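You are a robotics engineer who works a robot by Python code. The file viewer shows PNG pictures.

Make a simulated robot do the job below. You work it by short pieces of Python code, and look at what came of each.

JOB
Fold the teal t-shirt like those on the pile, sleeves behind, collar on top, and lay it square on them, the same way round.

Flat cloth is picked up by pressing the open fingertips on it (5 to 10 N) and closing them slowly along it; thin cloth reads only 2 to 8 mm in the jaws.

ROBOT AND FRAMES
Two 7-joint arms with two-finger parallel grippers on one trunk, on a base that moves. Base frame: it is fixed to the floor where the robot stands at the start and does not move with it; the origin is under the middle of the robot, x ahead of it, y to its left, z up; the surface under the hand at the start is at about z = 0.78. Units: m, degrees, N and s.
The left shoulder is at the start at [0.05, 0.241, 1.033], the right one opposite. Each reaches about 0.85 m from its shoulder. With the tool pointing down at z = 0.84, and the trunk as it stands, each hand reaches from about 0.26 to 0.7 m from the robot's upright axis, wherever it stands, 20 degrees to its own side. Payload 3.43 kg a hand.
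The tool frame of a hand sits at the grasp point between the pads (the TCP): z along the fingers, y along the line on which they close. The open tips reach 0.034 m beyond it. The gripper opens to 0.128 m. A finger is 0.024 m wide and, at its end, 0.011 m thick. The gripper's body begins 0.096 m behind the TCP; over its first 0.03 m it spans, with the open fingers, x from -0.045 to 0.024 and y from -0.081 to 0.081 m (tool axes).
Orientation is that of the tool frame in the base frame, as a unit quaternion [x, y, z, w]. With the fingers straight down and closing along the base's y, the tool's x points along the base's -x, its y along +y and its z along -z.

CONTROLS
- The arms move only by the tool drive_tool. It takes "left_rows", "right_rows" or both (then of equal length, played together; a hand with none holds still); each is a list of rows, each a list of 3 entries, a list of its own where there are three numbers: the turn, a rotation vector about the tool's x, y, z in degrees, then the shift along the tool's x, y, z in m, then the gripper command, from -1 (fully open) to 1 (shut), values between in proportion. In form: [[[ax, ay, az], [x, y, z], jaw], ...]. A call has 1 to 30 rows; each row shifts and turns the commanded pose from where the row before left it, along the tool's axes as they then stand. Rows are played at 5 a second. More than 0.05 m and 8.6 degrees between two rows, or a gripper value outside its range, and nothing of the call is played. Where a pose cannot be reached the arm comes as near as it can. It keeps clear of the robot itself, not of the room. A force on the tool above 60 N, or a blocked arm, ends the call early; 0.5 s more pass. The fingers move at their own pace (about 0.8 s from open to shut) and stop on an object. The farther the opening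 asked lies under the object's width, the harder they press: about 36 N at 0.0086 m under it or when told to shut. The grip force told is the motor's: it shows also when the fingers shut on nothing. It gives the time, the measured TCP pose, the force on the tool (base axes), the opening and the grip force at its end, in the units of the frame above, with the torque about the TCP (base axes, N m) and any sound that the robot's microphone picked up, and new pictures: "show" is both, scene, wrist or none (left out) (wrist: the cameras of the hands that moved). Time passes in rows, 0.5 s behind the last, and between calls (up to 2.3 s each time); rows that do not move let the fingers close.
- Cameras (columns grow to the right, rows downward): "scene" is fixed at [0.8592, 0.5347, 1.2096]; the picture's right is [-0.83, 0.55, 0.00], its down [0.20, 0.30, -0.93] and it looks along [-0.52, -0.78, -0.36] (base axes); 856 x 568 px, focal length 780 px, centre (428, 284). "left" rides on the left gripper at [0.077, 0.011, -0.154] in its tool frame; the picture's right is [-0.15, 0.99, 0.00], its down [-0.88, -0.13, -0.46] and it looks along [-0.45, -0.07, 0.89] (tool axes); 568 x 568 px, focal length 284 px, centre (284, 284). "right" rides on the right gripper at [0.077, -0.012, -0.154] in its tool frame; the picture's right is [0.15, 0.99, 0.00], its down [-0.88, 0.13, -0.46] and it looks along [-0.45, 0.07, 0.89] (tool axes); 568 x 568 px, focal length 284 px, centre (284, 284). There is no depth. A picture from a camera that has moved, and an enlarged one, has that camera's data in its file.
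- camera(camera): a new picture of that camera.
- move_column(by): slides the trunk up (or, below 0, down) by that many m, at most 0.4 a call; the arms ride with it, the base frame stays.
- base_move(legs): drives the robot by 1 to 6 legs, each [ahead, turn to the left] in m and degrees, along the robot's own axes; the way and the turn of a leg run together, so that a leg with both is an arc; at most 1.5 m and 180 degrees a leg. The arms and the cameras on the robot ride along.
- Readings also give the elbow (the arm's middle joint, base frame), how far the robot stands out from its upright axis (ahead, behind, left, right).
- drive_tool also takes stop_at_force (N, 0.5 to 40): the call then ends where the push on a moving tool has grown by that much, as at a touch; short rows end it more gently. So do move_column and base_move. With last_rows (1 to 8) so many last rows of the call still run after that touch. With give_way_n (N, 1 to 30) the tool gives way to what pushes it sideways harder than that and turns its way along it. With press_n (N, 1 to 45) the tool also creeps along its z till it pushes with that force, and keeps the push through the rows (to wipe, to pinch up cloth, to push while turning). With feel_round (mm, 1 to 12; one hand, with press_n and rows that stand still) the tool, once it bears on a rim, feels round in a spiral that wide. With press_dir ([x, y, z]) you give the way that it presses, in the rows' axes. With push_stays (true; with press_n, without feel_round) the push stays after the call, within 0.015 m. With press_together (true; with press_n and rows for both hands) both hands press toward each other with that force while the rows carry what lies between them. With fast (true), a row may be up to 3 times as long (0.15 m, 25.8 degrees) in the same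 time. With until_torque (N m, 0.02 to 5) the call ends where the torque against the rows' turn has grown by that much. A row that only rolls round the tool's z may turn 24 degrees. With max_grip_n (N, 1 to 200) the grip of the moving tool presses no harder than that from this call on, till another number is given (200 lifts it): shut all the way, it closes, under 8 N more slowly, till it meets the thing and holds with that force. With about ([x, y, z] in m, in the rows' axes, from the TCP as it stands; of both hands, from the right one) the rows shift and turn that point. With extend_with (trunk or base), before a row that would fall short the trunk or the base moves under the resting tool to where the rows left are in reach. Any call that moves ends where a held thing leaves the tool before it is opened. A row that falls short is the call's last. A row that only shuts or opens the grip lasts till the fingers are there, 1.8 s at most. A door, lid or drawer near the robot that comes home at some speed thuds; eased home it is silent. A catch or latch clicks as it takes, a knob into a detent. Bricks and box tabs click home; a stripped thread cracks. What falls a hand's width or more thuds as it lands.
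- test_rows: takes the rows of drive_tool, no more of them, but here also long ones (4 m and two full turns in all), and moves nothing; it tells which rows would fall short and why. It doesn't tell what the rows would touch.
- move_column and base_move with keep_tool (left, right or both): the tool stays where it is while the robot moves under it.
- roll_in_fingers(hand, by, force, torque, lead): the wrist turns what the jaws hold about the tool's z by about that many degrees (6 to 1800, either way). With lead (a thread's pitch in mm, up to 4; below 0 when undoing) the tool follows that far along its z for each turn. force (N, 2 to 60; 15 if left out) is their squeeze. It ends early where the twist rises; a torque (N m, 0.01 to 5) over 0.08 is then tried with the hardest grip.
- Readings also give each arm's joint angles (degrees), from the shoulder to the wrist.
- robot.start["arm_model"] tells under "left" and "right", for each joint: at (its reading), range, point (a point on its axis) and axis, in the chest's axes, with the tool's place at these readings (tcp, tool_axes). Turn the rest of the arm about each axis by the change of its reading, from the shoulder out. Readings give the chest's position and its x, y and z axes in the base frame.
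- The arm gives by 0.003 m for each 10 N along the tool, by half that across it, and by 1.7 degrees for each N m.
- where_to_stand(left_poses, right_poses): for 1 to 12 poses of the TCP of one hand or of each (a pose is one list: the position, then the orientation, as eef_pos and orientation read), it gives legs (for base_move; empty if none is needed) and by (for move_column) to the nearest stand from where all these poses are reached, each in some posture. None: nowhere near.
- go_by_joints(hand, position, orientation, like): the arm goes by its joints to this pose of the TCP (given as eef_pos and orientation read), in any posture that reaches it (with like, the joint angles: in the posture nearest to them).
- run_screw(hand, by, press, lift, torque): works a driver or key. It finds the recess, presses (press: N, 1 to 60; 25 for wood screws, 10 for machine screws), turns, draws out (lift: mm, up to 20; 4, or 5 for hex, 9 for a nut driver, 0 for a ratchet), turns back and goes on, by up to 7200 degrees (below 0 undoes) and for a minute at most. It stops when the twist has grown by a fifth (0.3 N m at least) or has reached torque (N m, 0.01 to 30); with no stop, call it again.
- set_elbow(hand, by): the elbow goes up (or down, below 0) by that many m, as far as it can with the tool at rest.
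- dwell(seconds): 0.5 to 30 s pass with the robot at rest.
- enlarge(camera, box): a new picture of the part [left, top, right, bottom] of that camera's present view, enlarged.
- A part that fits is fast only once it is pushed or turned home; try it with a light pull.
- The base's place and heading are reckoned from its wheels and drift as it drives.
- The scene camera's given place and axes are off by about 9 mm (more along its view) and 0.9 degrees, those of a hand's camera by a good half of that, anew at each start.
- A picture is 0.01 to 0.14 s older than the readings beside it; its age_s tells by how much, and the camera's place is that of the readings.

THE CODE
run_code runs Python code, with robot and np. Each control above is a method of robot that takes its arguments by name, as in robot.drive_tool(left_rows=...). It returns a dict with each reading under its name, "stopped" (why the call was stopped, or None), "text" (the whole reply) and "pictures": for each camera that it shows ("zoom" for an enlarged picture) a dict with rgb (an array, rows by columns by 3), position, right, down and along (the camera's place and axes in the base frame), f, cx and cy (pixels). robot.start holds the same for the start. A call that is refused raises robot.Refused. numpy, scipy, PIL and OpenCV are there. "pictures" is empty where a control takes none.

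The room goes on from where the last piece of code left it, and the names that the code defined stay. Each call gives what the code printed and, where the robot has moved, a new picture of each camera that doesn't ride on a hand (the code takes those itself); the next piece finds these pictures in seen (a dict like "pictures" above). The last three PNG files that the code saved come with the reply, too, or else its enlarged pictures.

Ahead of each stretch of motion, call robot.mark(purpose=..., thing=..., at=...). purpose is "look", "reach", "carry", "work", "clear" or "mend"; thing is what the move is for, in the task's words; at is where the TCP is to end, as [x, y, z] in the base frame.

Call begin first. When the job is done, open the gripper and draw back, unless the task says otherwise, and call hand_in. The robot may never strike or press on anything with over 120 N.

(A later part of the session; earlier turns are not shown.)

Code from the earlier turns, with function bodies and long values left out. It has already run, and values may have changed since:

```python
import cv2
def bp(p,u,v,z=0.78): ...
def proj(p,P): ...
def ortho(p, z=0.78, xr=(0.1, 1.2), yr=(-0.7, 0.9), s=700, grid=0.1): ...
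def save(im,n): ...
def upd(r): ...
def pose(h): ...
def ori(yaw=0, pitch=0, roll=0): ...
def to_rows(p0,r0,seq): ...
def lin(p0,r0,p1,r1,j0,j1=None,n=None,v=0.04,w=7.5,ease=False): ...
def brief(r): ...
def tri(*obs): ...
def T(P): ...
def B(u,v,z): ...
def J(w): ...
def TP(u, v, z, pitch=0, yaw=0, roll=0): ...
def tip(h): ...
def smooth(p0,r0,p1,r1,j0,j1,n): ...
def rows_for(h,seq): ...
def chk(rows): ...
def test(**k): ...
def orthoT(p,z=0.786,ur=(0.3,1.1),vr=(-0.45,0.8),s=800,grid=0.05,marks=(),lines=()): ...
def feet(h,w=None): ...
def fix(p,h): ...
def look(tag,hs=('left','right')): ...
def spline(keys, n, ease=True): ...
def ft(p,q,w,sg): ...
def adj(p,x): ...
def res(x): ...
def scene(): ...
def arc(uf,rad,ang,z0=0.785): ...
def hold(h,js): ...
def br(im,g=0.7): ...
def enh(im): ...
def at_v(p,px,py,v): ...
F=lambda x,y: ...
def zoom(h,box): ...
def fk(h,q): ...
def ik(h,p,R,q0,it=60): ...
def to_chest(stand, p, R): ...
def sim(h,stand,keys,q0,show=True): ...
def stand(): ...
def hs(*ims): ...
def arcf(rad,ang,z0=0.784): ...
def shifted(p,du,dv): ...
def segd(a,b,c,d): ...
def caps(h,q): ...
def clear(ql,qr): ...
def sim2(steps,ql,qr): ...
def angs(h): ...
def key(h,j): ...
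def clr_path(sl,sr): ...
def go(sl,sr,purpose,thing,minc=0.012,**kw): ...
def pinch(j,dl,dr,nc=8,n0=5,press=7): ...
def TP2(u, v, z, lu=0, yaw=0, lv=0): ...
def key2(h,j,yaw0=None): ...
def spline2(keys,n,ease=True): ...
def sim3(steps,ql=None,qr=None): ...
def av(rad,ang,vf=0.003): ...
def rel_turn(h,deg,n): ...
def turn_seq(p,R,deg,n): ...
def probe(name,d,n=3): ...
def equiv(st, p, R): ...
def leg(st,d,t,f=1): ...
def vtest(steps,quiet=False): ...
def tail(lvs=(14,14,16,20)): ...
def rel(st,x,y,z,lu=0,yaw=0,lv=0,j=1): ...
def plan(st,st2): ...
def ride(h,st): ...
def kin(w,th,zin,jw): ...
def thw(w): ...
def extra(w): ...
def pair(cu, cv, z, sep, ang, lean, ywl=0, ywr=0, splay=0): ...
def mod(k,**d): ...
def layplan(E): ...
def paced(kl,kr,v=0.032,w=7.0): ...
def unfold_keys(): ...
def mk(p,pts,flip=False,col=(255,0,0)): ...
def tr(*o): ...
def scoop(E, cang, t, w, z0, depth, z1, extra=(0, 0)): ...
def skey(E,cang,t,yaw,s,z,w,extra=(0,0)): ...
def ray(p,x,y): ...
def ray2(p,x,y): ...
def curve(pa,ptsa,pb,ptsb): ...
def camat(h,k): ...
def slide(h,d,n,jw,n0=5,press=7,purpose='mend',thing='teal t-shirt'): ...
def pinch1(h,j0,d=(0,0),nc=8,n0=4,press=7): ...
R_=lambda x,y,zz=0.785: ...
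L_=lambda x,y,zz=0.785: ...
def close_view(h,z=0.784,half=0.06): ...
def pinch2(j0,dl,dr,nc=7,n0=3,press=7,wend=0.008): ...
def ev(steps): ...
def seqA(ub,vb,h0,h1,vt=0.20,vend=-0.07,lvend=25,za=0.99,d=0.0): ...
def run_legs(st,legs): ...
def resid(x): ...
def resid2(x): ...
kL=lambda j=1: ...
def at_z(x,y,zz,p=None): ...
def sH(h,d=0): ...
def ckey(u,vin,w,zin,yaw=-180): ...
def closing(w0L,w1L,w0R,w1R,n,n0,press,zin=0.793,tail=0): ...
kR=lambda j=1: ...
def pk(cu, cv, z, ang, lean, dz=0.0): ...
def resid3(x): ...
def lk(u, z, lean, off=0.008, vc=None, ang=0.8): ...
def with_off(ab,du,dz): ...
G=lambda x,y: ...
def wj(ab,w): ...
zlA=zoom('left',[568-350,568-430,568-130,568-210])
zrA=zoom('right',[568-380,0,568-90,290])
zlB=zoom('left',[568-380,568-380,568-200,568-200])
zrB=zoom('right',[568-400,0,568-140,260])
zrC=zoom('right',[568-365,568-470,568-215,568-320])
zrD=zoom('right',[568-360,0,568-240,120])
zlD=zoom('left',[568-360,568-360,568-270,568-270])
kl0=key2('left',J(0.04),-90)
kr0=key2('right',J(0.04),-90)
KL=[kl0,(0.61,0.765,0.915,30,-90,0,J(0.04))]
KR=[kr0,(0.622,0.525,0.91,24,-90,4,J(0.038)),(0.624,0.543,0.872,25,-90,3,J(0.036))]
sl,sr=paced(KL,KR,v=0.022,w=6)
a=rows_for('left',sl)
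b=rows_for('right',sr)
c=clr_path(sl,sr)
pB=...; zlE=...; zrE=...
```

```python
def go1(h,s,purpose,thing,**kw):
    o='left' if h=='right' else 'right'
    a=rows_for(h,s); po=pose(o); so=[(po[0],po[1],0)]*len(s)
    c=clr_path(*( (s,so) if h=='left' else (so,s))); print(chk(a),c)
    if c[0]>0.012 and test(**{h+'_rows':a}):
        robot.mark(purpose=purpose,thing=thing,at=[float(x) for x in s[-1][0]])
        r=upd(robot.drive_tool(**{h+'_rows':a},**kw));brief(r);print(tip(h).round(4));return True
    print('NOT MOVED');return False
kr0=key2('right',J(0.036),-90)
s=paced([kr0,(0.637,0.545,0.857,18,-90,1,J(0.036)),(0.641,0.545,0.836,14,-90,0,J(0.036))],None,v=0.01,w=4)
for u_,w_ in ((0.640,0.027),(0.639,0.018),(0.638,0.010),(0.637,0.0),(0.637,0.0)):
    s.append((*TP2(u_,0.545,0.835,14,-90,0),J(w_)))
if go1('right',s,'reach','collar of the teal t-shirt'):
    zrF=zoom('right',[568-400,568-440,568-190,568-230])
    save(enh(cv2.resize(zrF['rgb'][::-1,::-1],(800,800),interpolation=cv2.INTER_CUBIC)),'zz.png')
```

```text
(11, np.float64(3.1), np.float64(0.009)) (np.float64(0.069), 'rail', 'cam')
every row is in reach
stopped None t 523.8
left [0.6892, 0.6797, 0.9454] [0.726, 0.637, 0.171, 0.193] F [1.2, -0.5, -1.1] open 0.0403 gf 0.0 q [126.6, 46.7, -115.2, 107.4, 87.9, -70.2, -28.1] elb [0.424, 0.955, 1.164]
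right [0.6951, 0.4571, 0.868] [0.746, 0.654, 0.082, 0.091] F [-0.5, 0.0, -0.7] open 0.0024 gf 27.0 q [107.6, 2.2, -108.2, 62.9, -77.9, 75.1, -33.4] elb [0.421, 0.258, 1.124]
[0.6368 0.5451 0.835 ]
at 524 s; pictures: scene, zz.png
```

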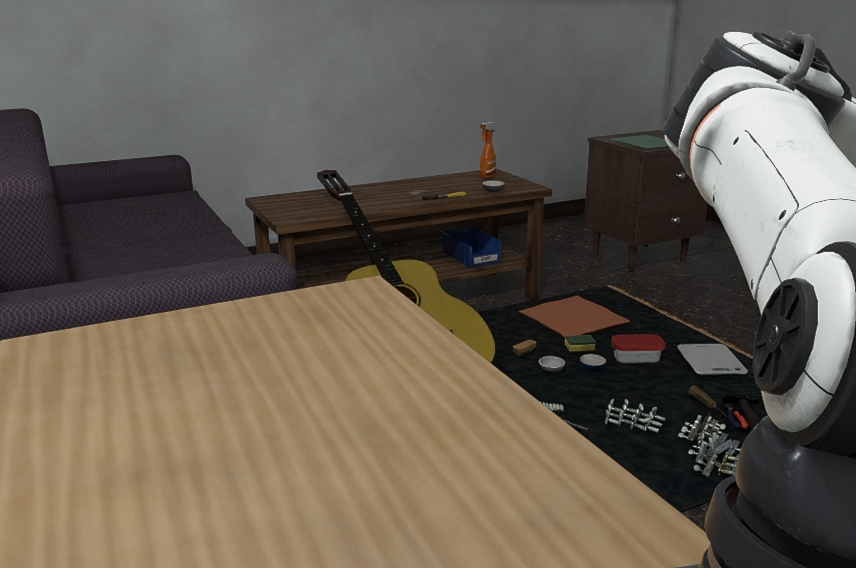

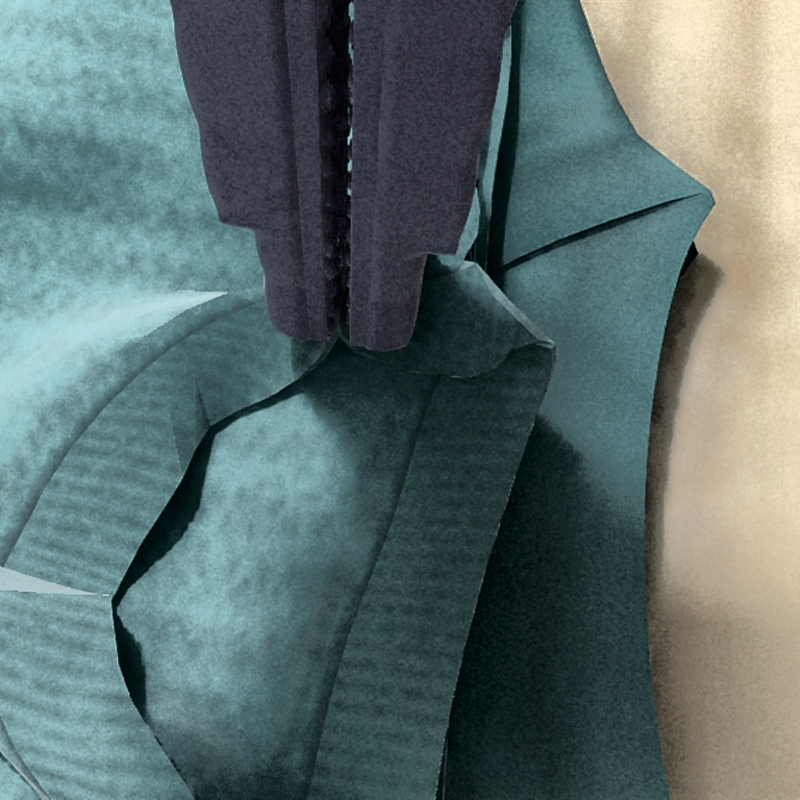

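```python
kr0=key2('right',1,-90)
s=paced([kr0,(0.622,0.535,0.848,26,-90,1,1),(0.600,0.521,0.843,44,-90,2,1)],None,v=0.008,w=4)
if go1('right',s,'work','collar of the teal t-shirt'):
    pC=look('top3',['left','right'])
    zrF=zoom('right',[568-440,568-560,568-120,568-240])
    save(enh(cv2.resize(zrF['rgb'][::-1,::-1],(900,900),interpolation=cv2.INTER_CUBIC)),'zz.png')
    save(orthoT(pC['right'],z=0.835,ur=(0.54,0.96),vr=(0.42,0.76),s=1800,grid=0.02,lines=feet('right')),'o.png')
```

```text
(9, np.float64(4.0), np.float64(0.008)) (np.float64(0.072), 'rail', 'cam')
every row is in reach
stopped None t 526.3
left [0.6892, 0.6796, 0.9453] [0.727, 0.637, 0.171, 0.193] F [1.3, 0.4, -0.3] open 0.0403 gf 0.0 q [126.6, 46.7, -115.3, 107.5, 87.7, -70.1, -28.0] elb [0.424, 0.955, 1.165]
right [0.6401, 0.4386, 0.8678] [0.697, 0.611, 0.26, 0.27] F [3.1, -0.4, -1.4] open 0.0024 gf 26.1 q [120.0, 12.7, -121.3, 110.1, -118.1, 61.1, 17.4] elb [0.384, 0.205, 1.181]
[0.6001 0.5205 0.8434]
at 526 s; pictures: scene, top3.png, zz.png, o.png
```

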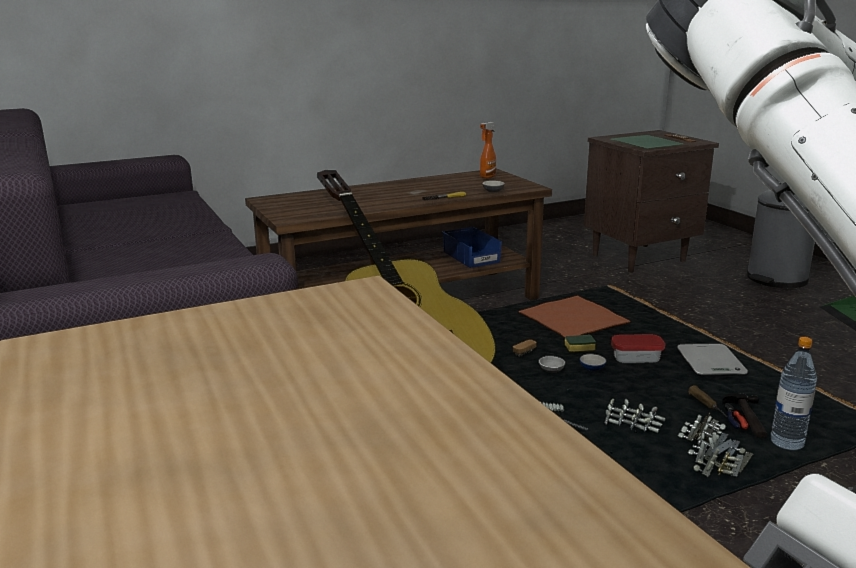

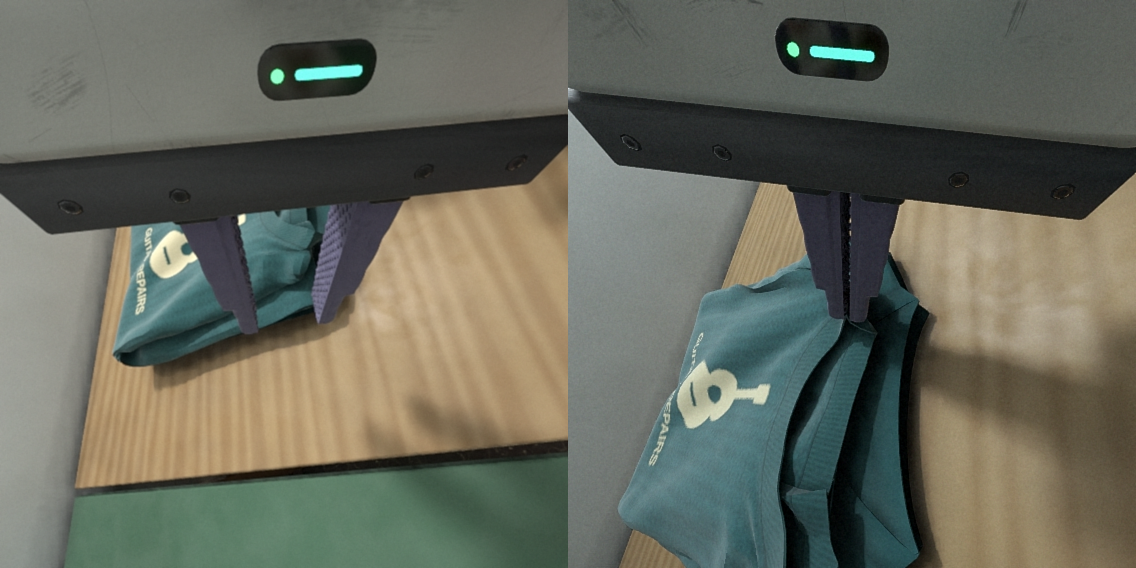

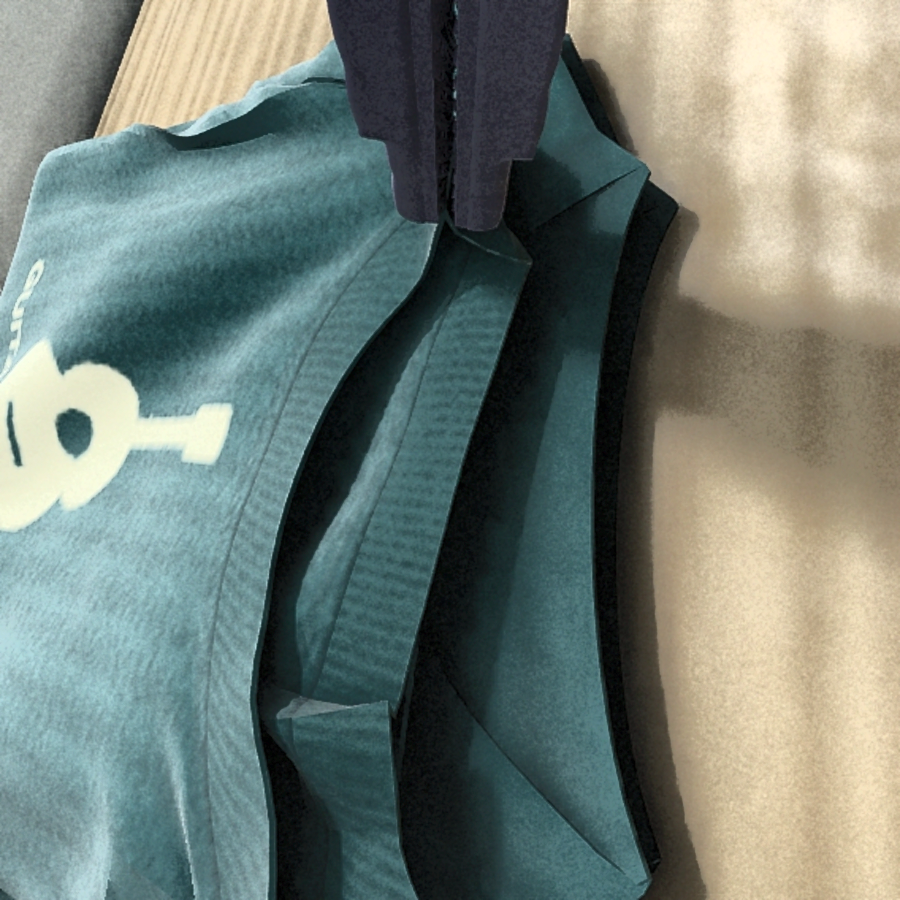

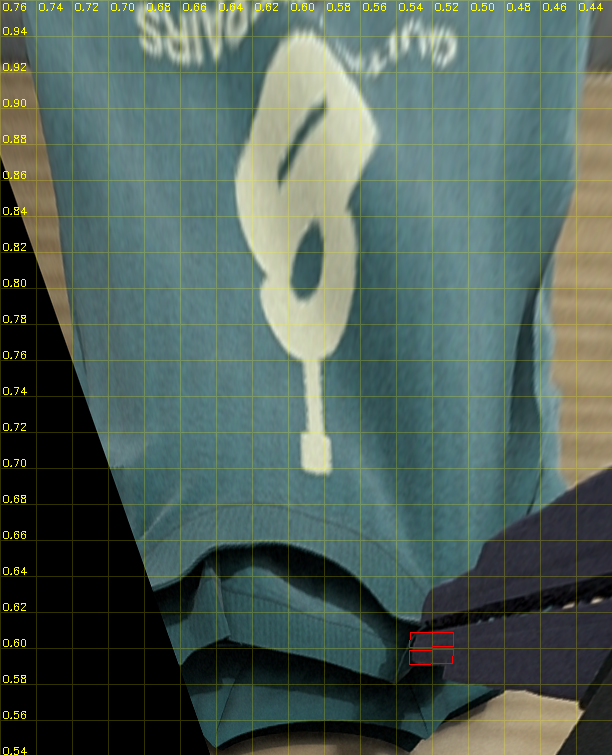

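```python
zlF=zoom('left',[568-345,568-320,568-225,568-200])
save(enh(cv2.resize(zlF['rgb'][::-1,::-1],(800,800),interpolation=cv2.INTER_CUBIC)),'zz.png')
for lv_ in (0,-8,-15):
    for lu_ in (30,45):
        a=[(*TP2(0.625,0.685,0.835,lu_,-90,lv_),0)]; b=[(*pose('right'),0)]
        print(lv_,lu_,clr_path(a,b))
```

```text
0 30 (np.float64(0.035), 'wrist', 'cam')
0 45 (np.float64(0.014), 'wrist', 'cam')
-8 30 (np.float64(0.055), 'rail', 'cam')
-8 45 (np.float64(0.041), 'wrist', 'cam')
-15 30 (np.float64(0.07), 'rail', 'cam')
-15 45 (np.float64(0.063), 'wrist', 'cam')
at 526 s; pictures: zz.png
```

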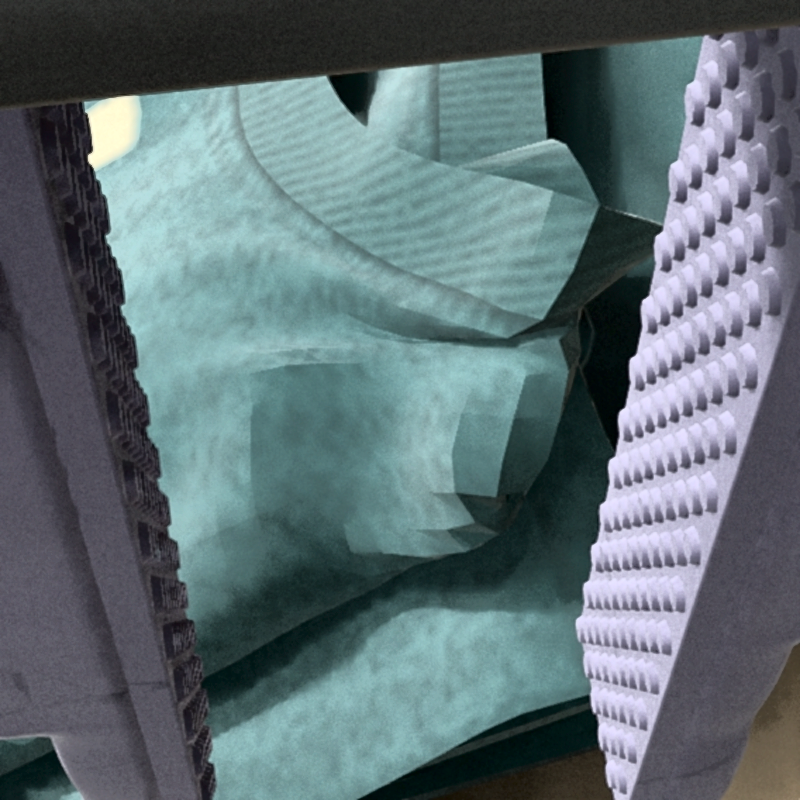

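```python
kl0=key2('left',J(0.04),-90)
s=paced([kl0,(0.618,0.715,0.895,24,-90,-4,J(0.044)),(0.622,0.690,0.870,20,-90,-6,J(0.046))],None,v=0.022,w=5)
if go1('left',s,'reach','left shoulder of the teal t-shirt'):
    zlG=zoom('left',[568-360,568-390,568-210,568-240])
    save(enh(cv2.resize(zlG['rgb'][::-1,::-1],(800,800),interpolation=cv2.INTER_CUBIC)),'zz.png')
    save(np.hstack([br(orthoT(zlG,z=zz,ur=(0.56,0.70),vr=(0.62,0.76),s=4000,grid=0.02,lines=feet('left')),0.7) for zz in (0.83,0.85)]),'o.png')
```

```text
(5, np.float64(3.0), np.float64(0.022)) (np.float64(0.052), 'rail', 'cam')
every row is in reach
stopped None t 527.8
left [0.6973, 0.6063, 0.9014] [0.74, 0.648, 0.076, 0.165] F [-0.1, 0.1, -1.1] open 0.0443 gf 0.1 q [117.6, 35.0, -112.8, 94.0, 98.0, -66.9, -31.2] elb [0.467, 0.897, 1.152]
right [0.6402, 0.4385, 0.8676] [0.697, 0.612, 0.26, 0.269] F [2.1, -1.0, -1.0] open 0.0024 gf 26.8 q [120.0, 12.7, -121.2, 110.0, -117.9, 61.1, 17.1] elb [0.384, 0.205, 1.181]
[0.6226 0.6898 0.8696]
at 528 s; pictures: scene, zz.png, o.png
```

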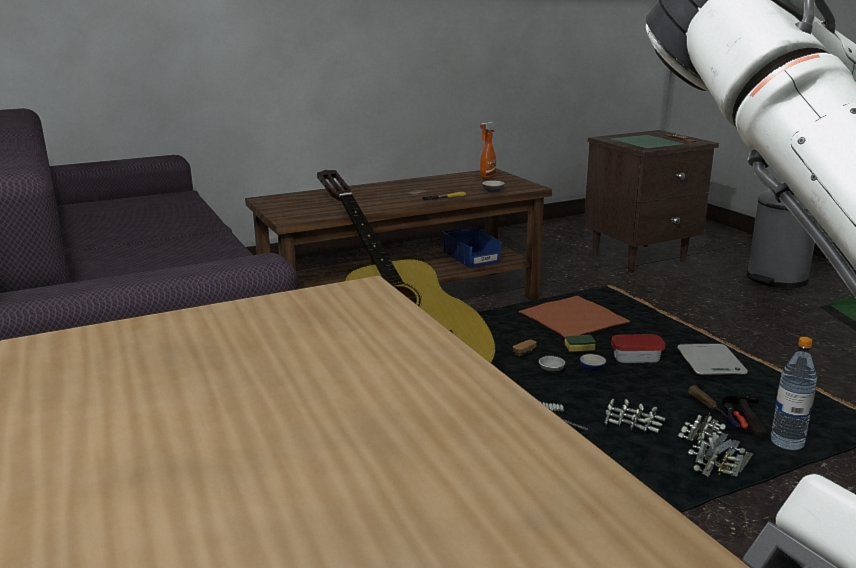

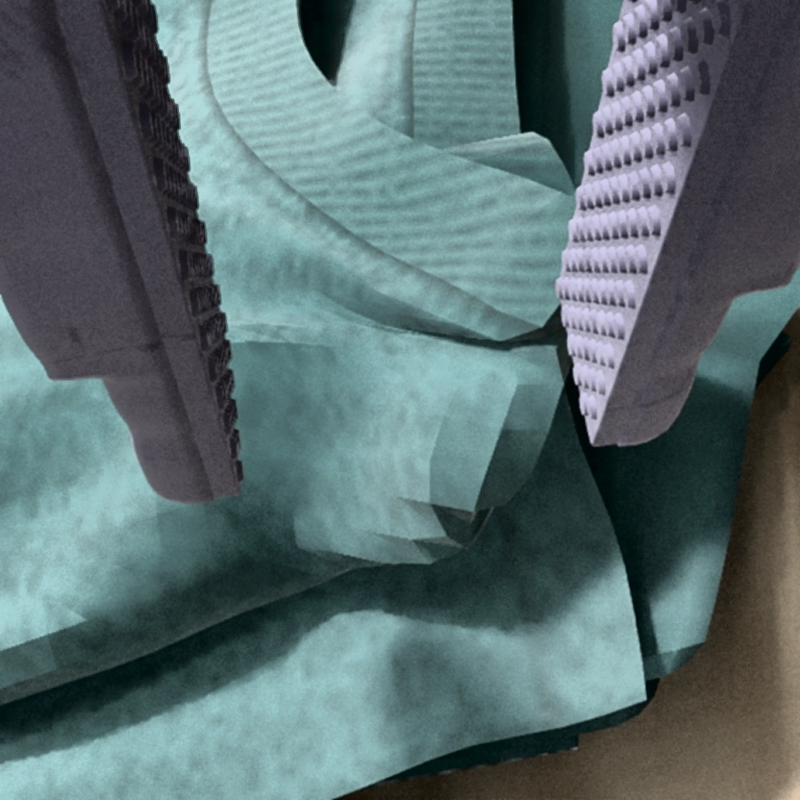

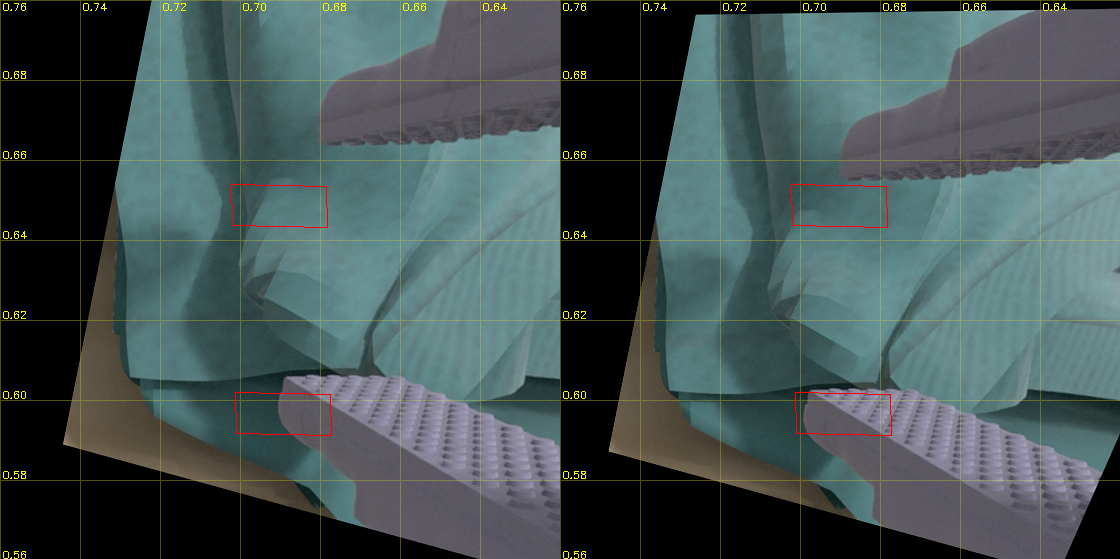

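```python
for a,b in (((478,510),(497,497)),((517,383),(524,377)),((430,503),(455,492)),((560,347),(562,338)),((545,325),(547,320)),((295,545),(350,550)),((535,132),(555,140))):
    tr((zlG,*G(*a)),(zlF,*G(*b)))
```

```text
[0.6212 0.701  0.8458] [array([ 0.9, -1.5]), array([-0.9,  1.4])]
[0.611  0.6861 0.8511] [array([ 0.7, -1.5]), array([-0.6,  1.5])]
[0.6274 0.6988 0.8478] [array([ 0.2, -0.4]), array([-0.2,  0.3])]
[0.6037 0.6824 0.8511] [array([ 0.4, -1. ]), array([-0.4,  1. ])]
[0.6051 0.679  0.8523] [array([ 0.5, -1.3]), array([-0.4,  1.3])]
[0.6538 0.6939 0.8344] [array([-0.2,  0.1]), array([ 0.1, -0.2])]
[0.6034 0.6318 0.8324] [array([ 0.2, -1.2]), array([-0.1,  1.2])]
at 528 s; pictures: none, as the robot has not moved
```

```python
kl0=key2('left',J(0.046),-90)
s=paced([kl0,(0.619,0.692,0.853,17,-102,-6,J(0.044)),(0.620,0.692,0.836,14,-110,-6,J(0.042))],None,v=0.01,w=5)
for u_,w_ in ((0.620,0.032),(0.619,0.021),(0.618,0.011),(0.617,0.0),(0.617,0.0)):
    s.append((*TP2(u_,0.692,0.835,14,-110,-6),J(w_)))
if go1('left',s,'reach','left shoulder of the teal t-shirt'):
    zlH=zoom('left',[568-390,568-430,568-190,568-230])
    save(enh(cv2.resize(zlH['rgb'][::-1,::-1],(800,800),interpolation=cv2.INTER_CUBIC)),'zz.png')
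```

```text
(11, np.float64(4.2), np.float64(0.008)) (np.float64(0.054), 'rail', 'cam')
every row is in reach
stopped None t 540.7
left [0.6951, 0.6096, 0.8682] [0.848, 0.513, 0.064, 0.117] F [1.7, -1.6, -0.9] open 0.0032 gf 6.8 q [112.1, 34.2, -111.1, 89.8, 100.2, -69.0, -55.1] elb [0.478, 0.891, 1.13]
right [0.64, 0.4386, 0.8677] [0.698, 0.611, 0.26, 0.269] F [0.6, 0.0, -1.3] open 0.0024 gf 26.5 q [120.0, 12.7, -121.2, 110.0, -117.9, 61.1, 17.1] elb [0.384, 0.205, 1.181]
[0.6167 0.6927 0.8354]
at 541 s; pictures: scene, zz.png
```

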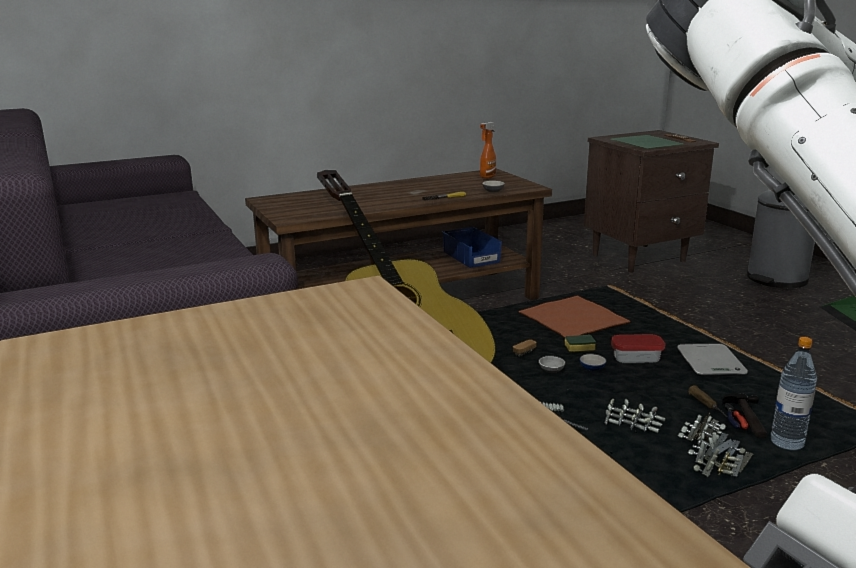

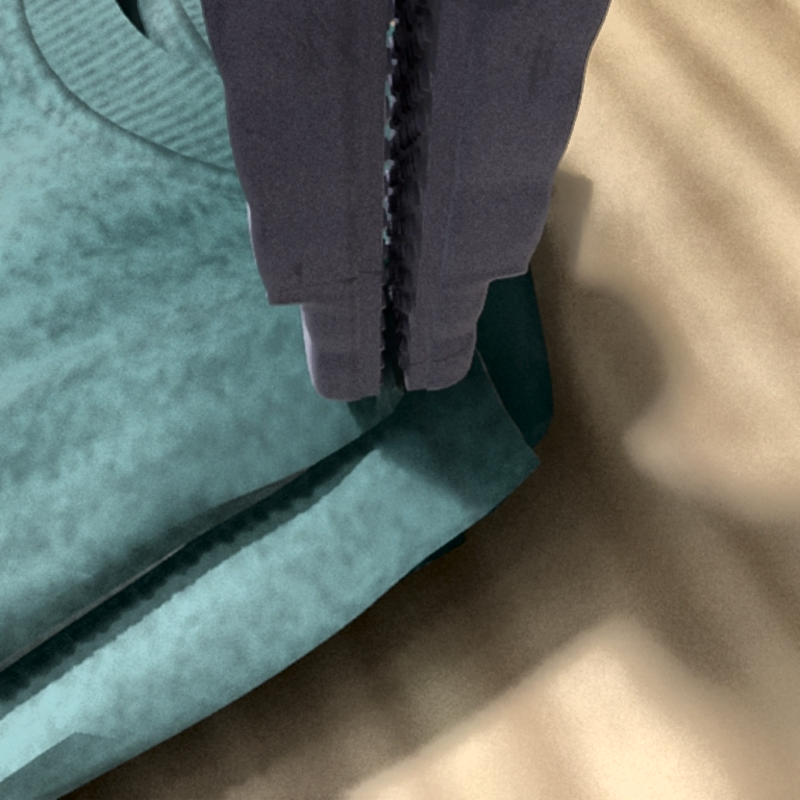

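```python
kl0=key2('left',1,-110)
s=paced([kl0,(0.614,0.701,0.841,28,-108,-9,1),(0.611,0.711,0.838,45,-104,-12,1)],None,v=0.007,w=4.5)
if go1('left',s,'work','left shoulder of the teal t-shirt'):
    pD=look('top4',['left','right'])
    zrG=zoom('right',[568-440,0,568-120,320])
    zlI=zoom('left',[568-400,568-440,568-130,568-170])
    save(np.hstack([enh(cv2.resize(z['rgb'][::-1,::-1],(800,800),interpolation=cv2.INTER_CUBIC)) for z in (zlI,zrG)]),'zz.png')
```

```text
(9, np.float64(4.0), np.float64(0.004)) (np.float64(0.072), 'wrist', 'cam')
every row is in reach
stopped None t 542.9
left [0.6771, 0.6334, 0.8607] [0.76, 0.517, 0.215, 0.33] F [3.0, -1.1, 0.3] open 0.0031 gf 6.0 q [112.7, 52.2, -118.8, 123.6, 48.7, -53.0, -12.5] elb [0.433, 0.975, 1.105]
right [0.6402, 0.4388, 0.8679] [0.697, 0.612, 0.26, 0.269] F [-0.3, 0.0, -0.8] open 0.0024 gf 26.3 q [120.1, 12.8, -121.1, 109.9, -117.7, 61.1, 17.0] elb [0.383, 0.205, 1.18]
[0.6111 0.711  0.8372]
at 543 s; pictures: scene, top4.png, zz.png
```

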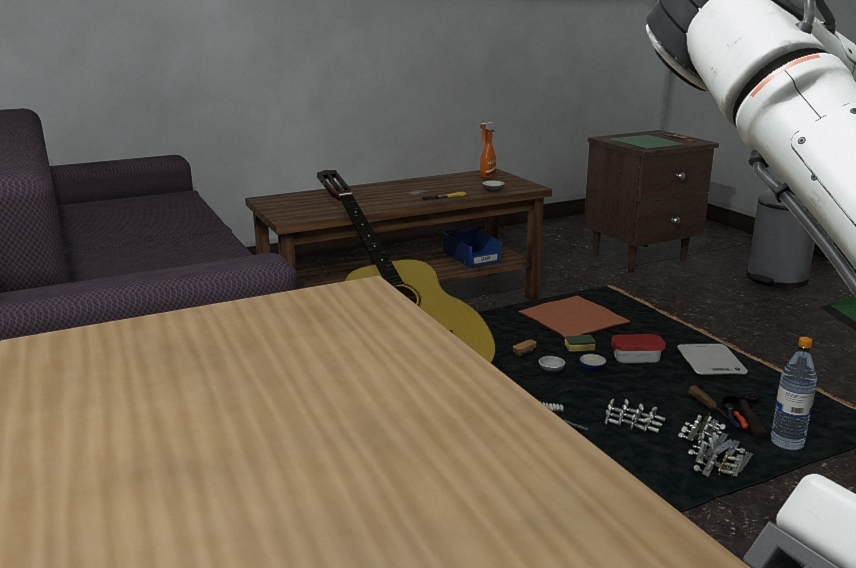

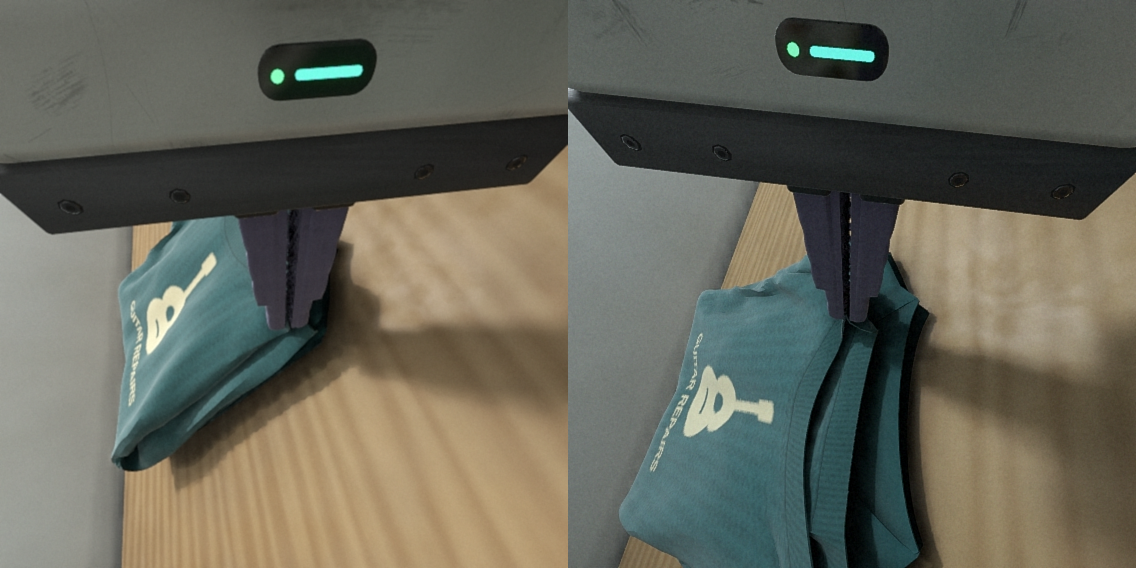

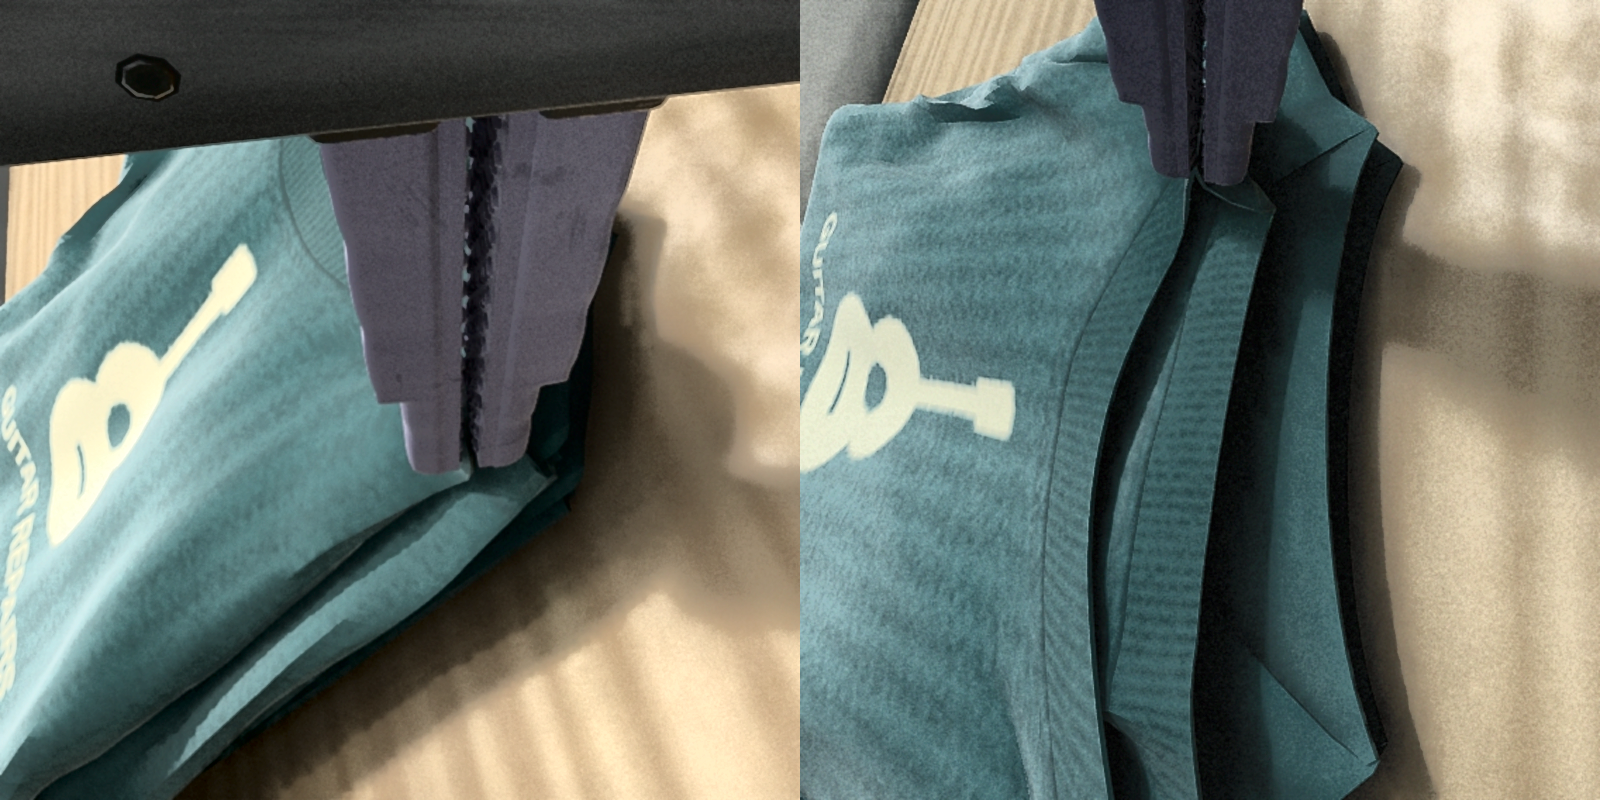

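```python
kl0=key2('left',1,-104); kr0=key2('right',1,-90)
l1=(0.609,0.711,0.835,50,-102,-12,1); r1=(0.597,0.518,0.832,51,-90,2,1)
sl,sr=paced([kl0,l1],[kr0,r1],v=0.006,w=4)
w1=J(0.016)
sl+= [(sl[-1][0],sl[-1][1],w1)]; sr+=[(sr[-1][0],sr[-1][1],w1)]
l1=l1[:6]+(w1,); r1=r1[:6]+(w1,)
sl2,sr2=paced([l1,(0.592,0.715,0.834,50,-102,-12,w1),(0.572,0.719,0.838,48,-100,-10,J(0.02))],[r1,(0.58,0.514,0.830,51,-90,2,w1),(0.56,0.51,0.834,49,-90,2,J(0.02))],v=0.008,w=4)
SL=sl+sl2;SR=sr+sr2
if go(SL,SR,'clear','teal t-shirt'):
    pE=look('top5',['left','right'])
```

```text
(11, np.float64(1.8), np.float64(0.008)) (11, np.float64(2.4), np.float64(0.008)) (np.float64(0.077), 'wrist', 'cam')
every row is in reach
stopped None t 546.6
left [0.639, 0.6451, 0.8597] [0.734, 0.536, 0.237, 0.343] F [1.2, 0.2, -0.4] open 0.0202 gf 0.0 q [110.1, 56.1, -117.6, 134.0, 39.1, -61.5, -2.5] elb [0.423, 0.99, 1.092]
right [0.5967, 0.4338, 0.8565] [0.685, 0.598, 0.285, 0.303] F [0.2, -0.6, -0.8] open 0.0194 gf 0.0 q [119.9, 12.6, -122.8, 122.0, -129.0, 69.2, 31.5] elb [0.384, 0.205, 1.18]
[0.5733 0.7188 0.8375] [0.5598 0.5098 0.8343]
at 547 s; pictures: scene, top5.png
```

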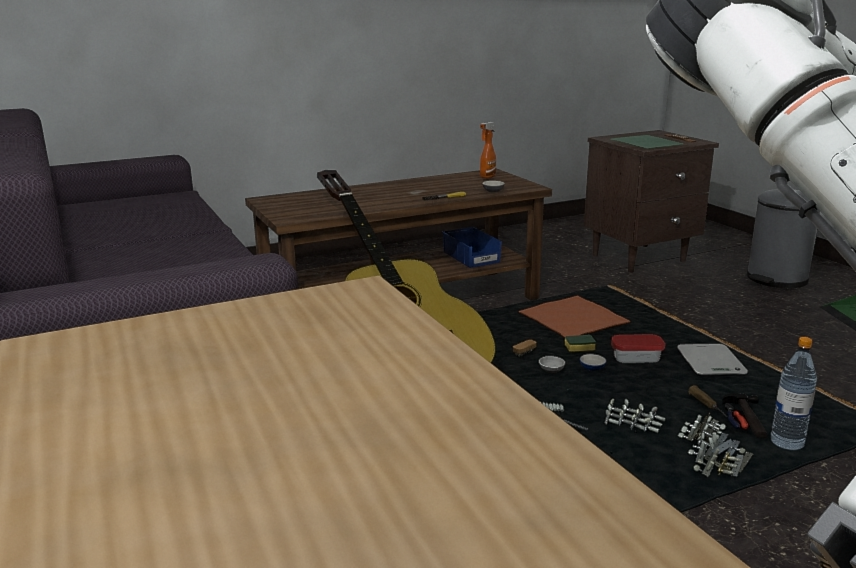

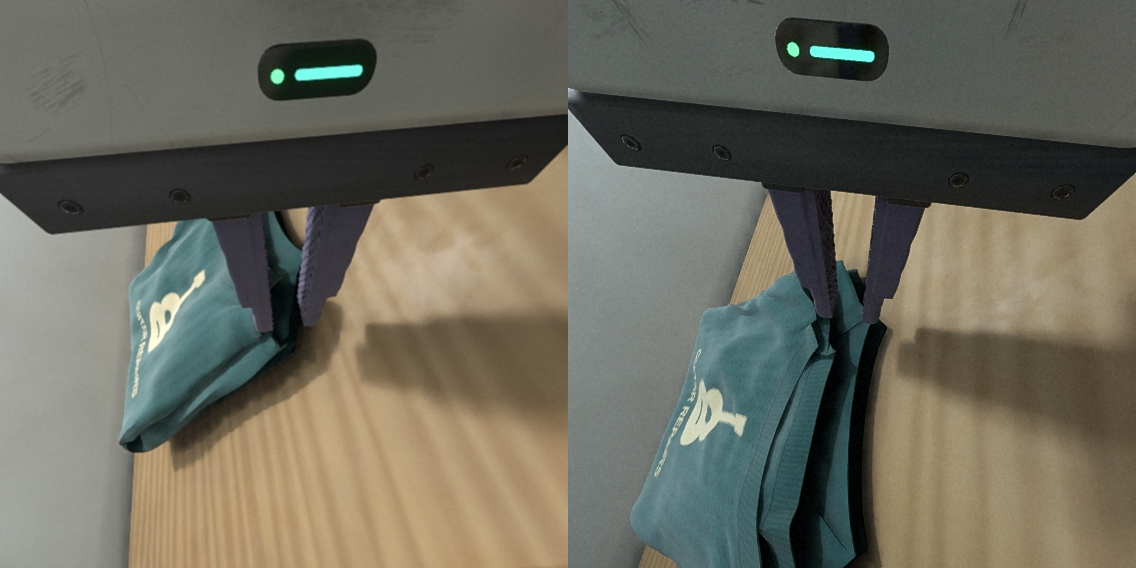

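```python
zrH=zoom('right',[568-400,0,568-60,340]); zlJ=zoom('left',[568-370,568-470,568-100,568-200])
save(np.hstack([enh(cv2.resize(z['rgb'][::-1,::-1],(800,800),interpolation=cv2.INTER_CUBIC)) for z in (zlJ,zrH)]),'zz.png')
kl0=key2('left',J(0.02),-100); kr0=key2('right',J(0.02),-90)
KL=[kl0,(0.572,0.722,0.89,40,-96,-4,J(0.03)),(0.63,0.72,0.985,20,-90,8,J(0.11))]
KR=[kr0,(0.56,0.50,0.89,40,-90,5,J(0.03)),(0.63,0.48,0.985,20,-90,12,J(0.11))]
sl,sr=paced(KL,KR,v=0.03,w=6)
if go(sl,sr,'clear','teal t-shirt'):
    pF=look('top6',['left','right'])
    save(np.hstack([orthoT(pF[h],z=0.835,ur=(0.5,1.0),vr=(0.38,0.8),s=1600) for h in ('left','right')]),'o.png')
```

```text
(8, np.float64(5.1), np.float64(0.026)) (8, np.float64(4.8), np.float64(0.028)) (np.float64(0.089), 'wrist', 'cam')
every row is in reach
stopped None t 548.7
left [0.7075, 0.6267, 1.0159] [0.74, 0.647, 0.164, 0.084] F [0.7, 0.0, -1.1] open 0.1098 gf 0.1 q [125.3, 26.0, -107.3, 79.3, 100.6, -89.3, -39.1] elb [0.459, 0.854, 1.197]
right [0.6758, 0.3874, 1.0165] [0.736, 0.646, 0.193, 0.061] F [-2.3, -1.4, -1.5] open 0.1103 gf 0.0 q [122.4, 21.7, -104.3, 75.4, -68.1, 74.1, -39.9] elb [0.358, 0.163, 1.19]
[0.6298 0.7193 0.9842] [0.6301 0.4804 0.9853]
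at 549 s; pictures: scene, zz.png, top6.png, o.png
```

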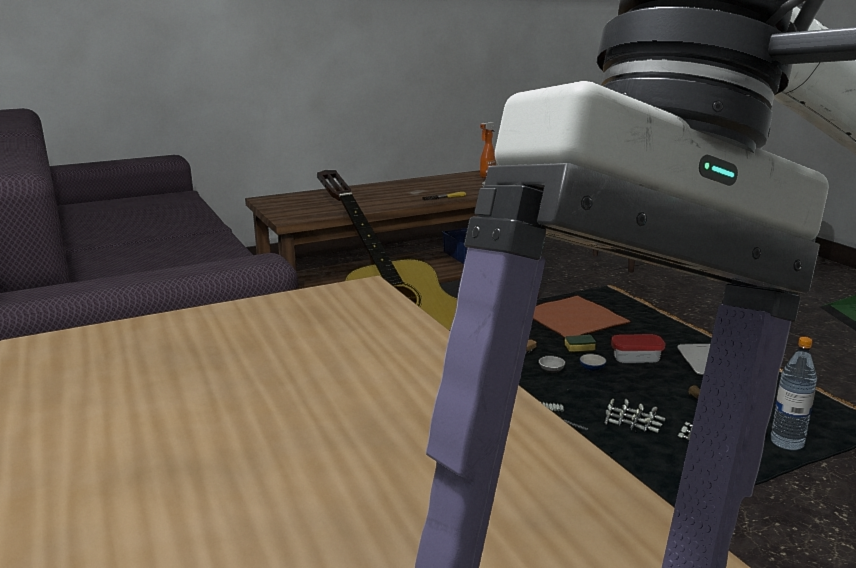

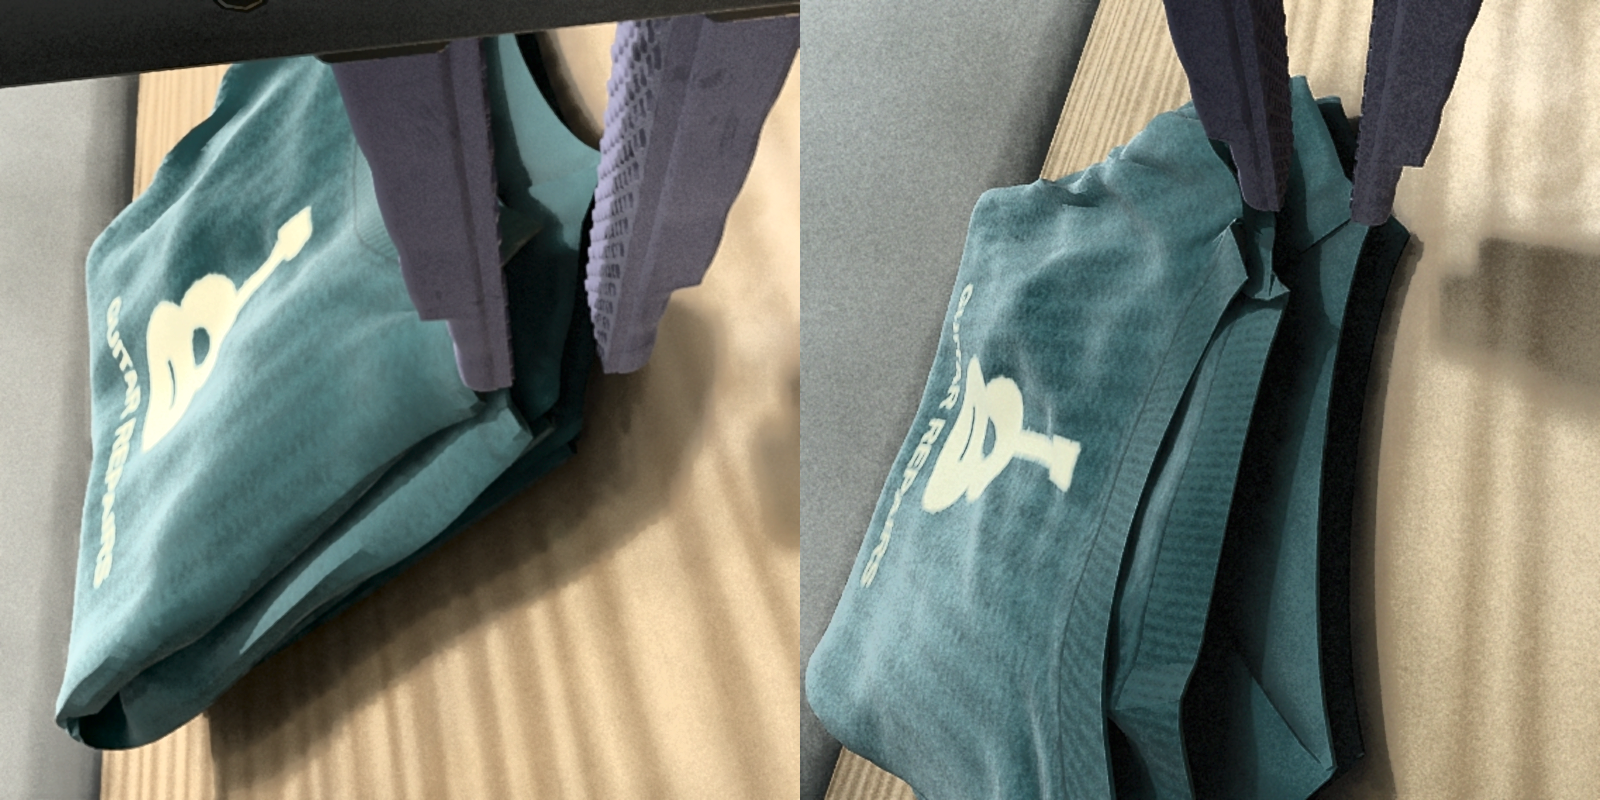

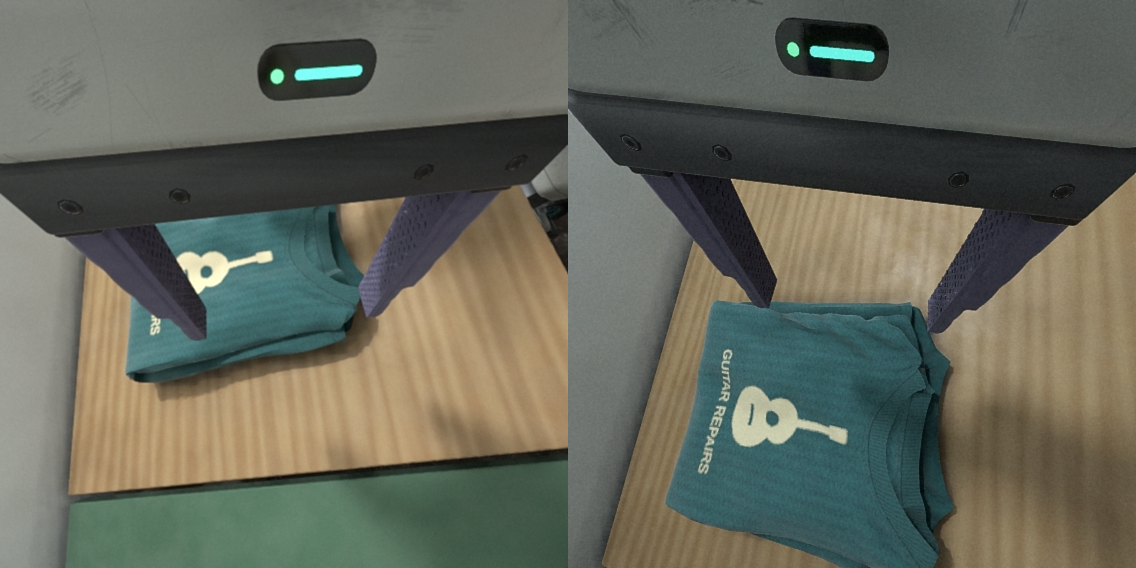

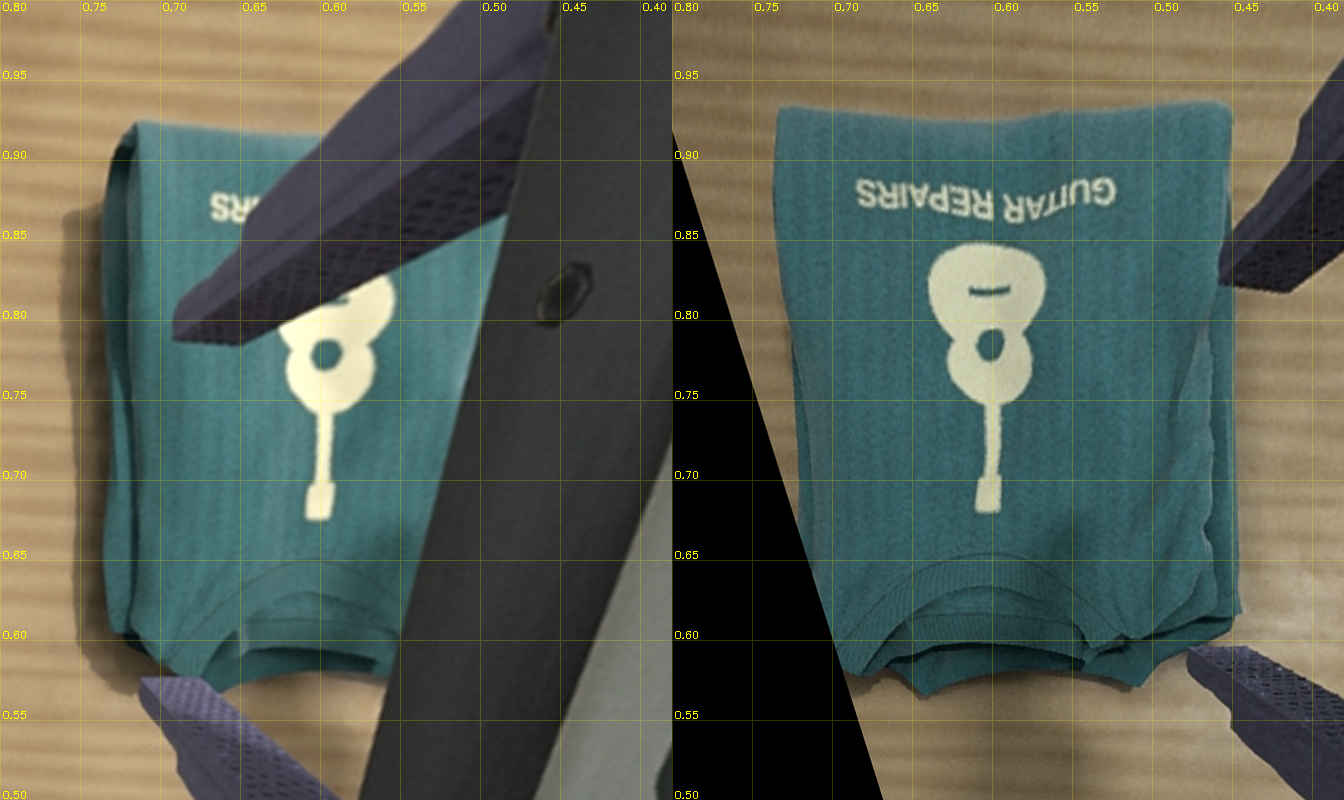

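```python
zrI=zoom('right',[568-400,0,568-90,310]); zlK=zoom('left',[568-380,568-440,568-110,568-170])
zrJ=zoom('right',[568-400,568-430,568-260,568-290]); zrK=zoom('right',[568-400,0,568-290,110])
save(np.hstack([enh(cv2.resize(z['rgb'][::-1,::-1],(800,800),interpolation=cv2.INTER_CUBIC)) for z in (zlK,zrI)]),'zz.png')
save(np.hstack([enh(cv2.resize(z['rgb'][::-1,::-1],(800,800),interpolation=cv2.INTER_CUBIC)) for z in (zrJ,zrK)]),'zz2.png')
```

```text
at 549 s; pictures: zz.png, zz2.png
```

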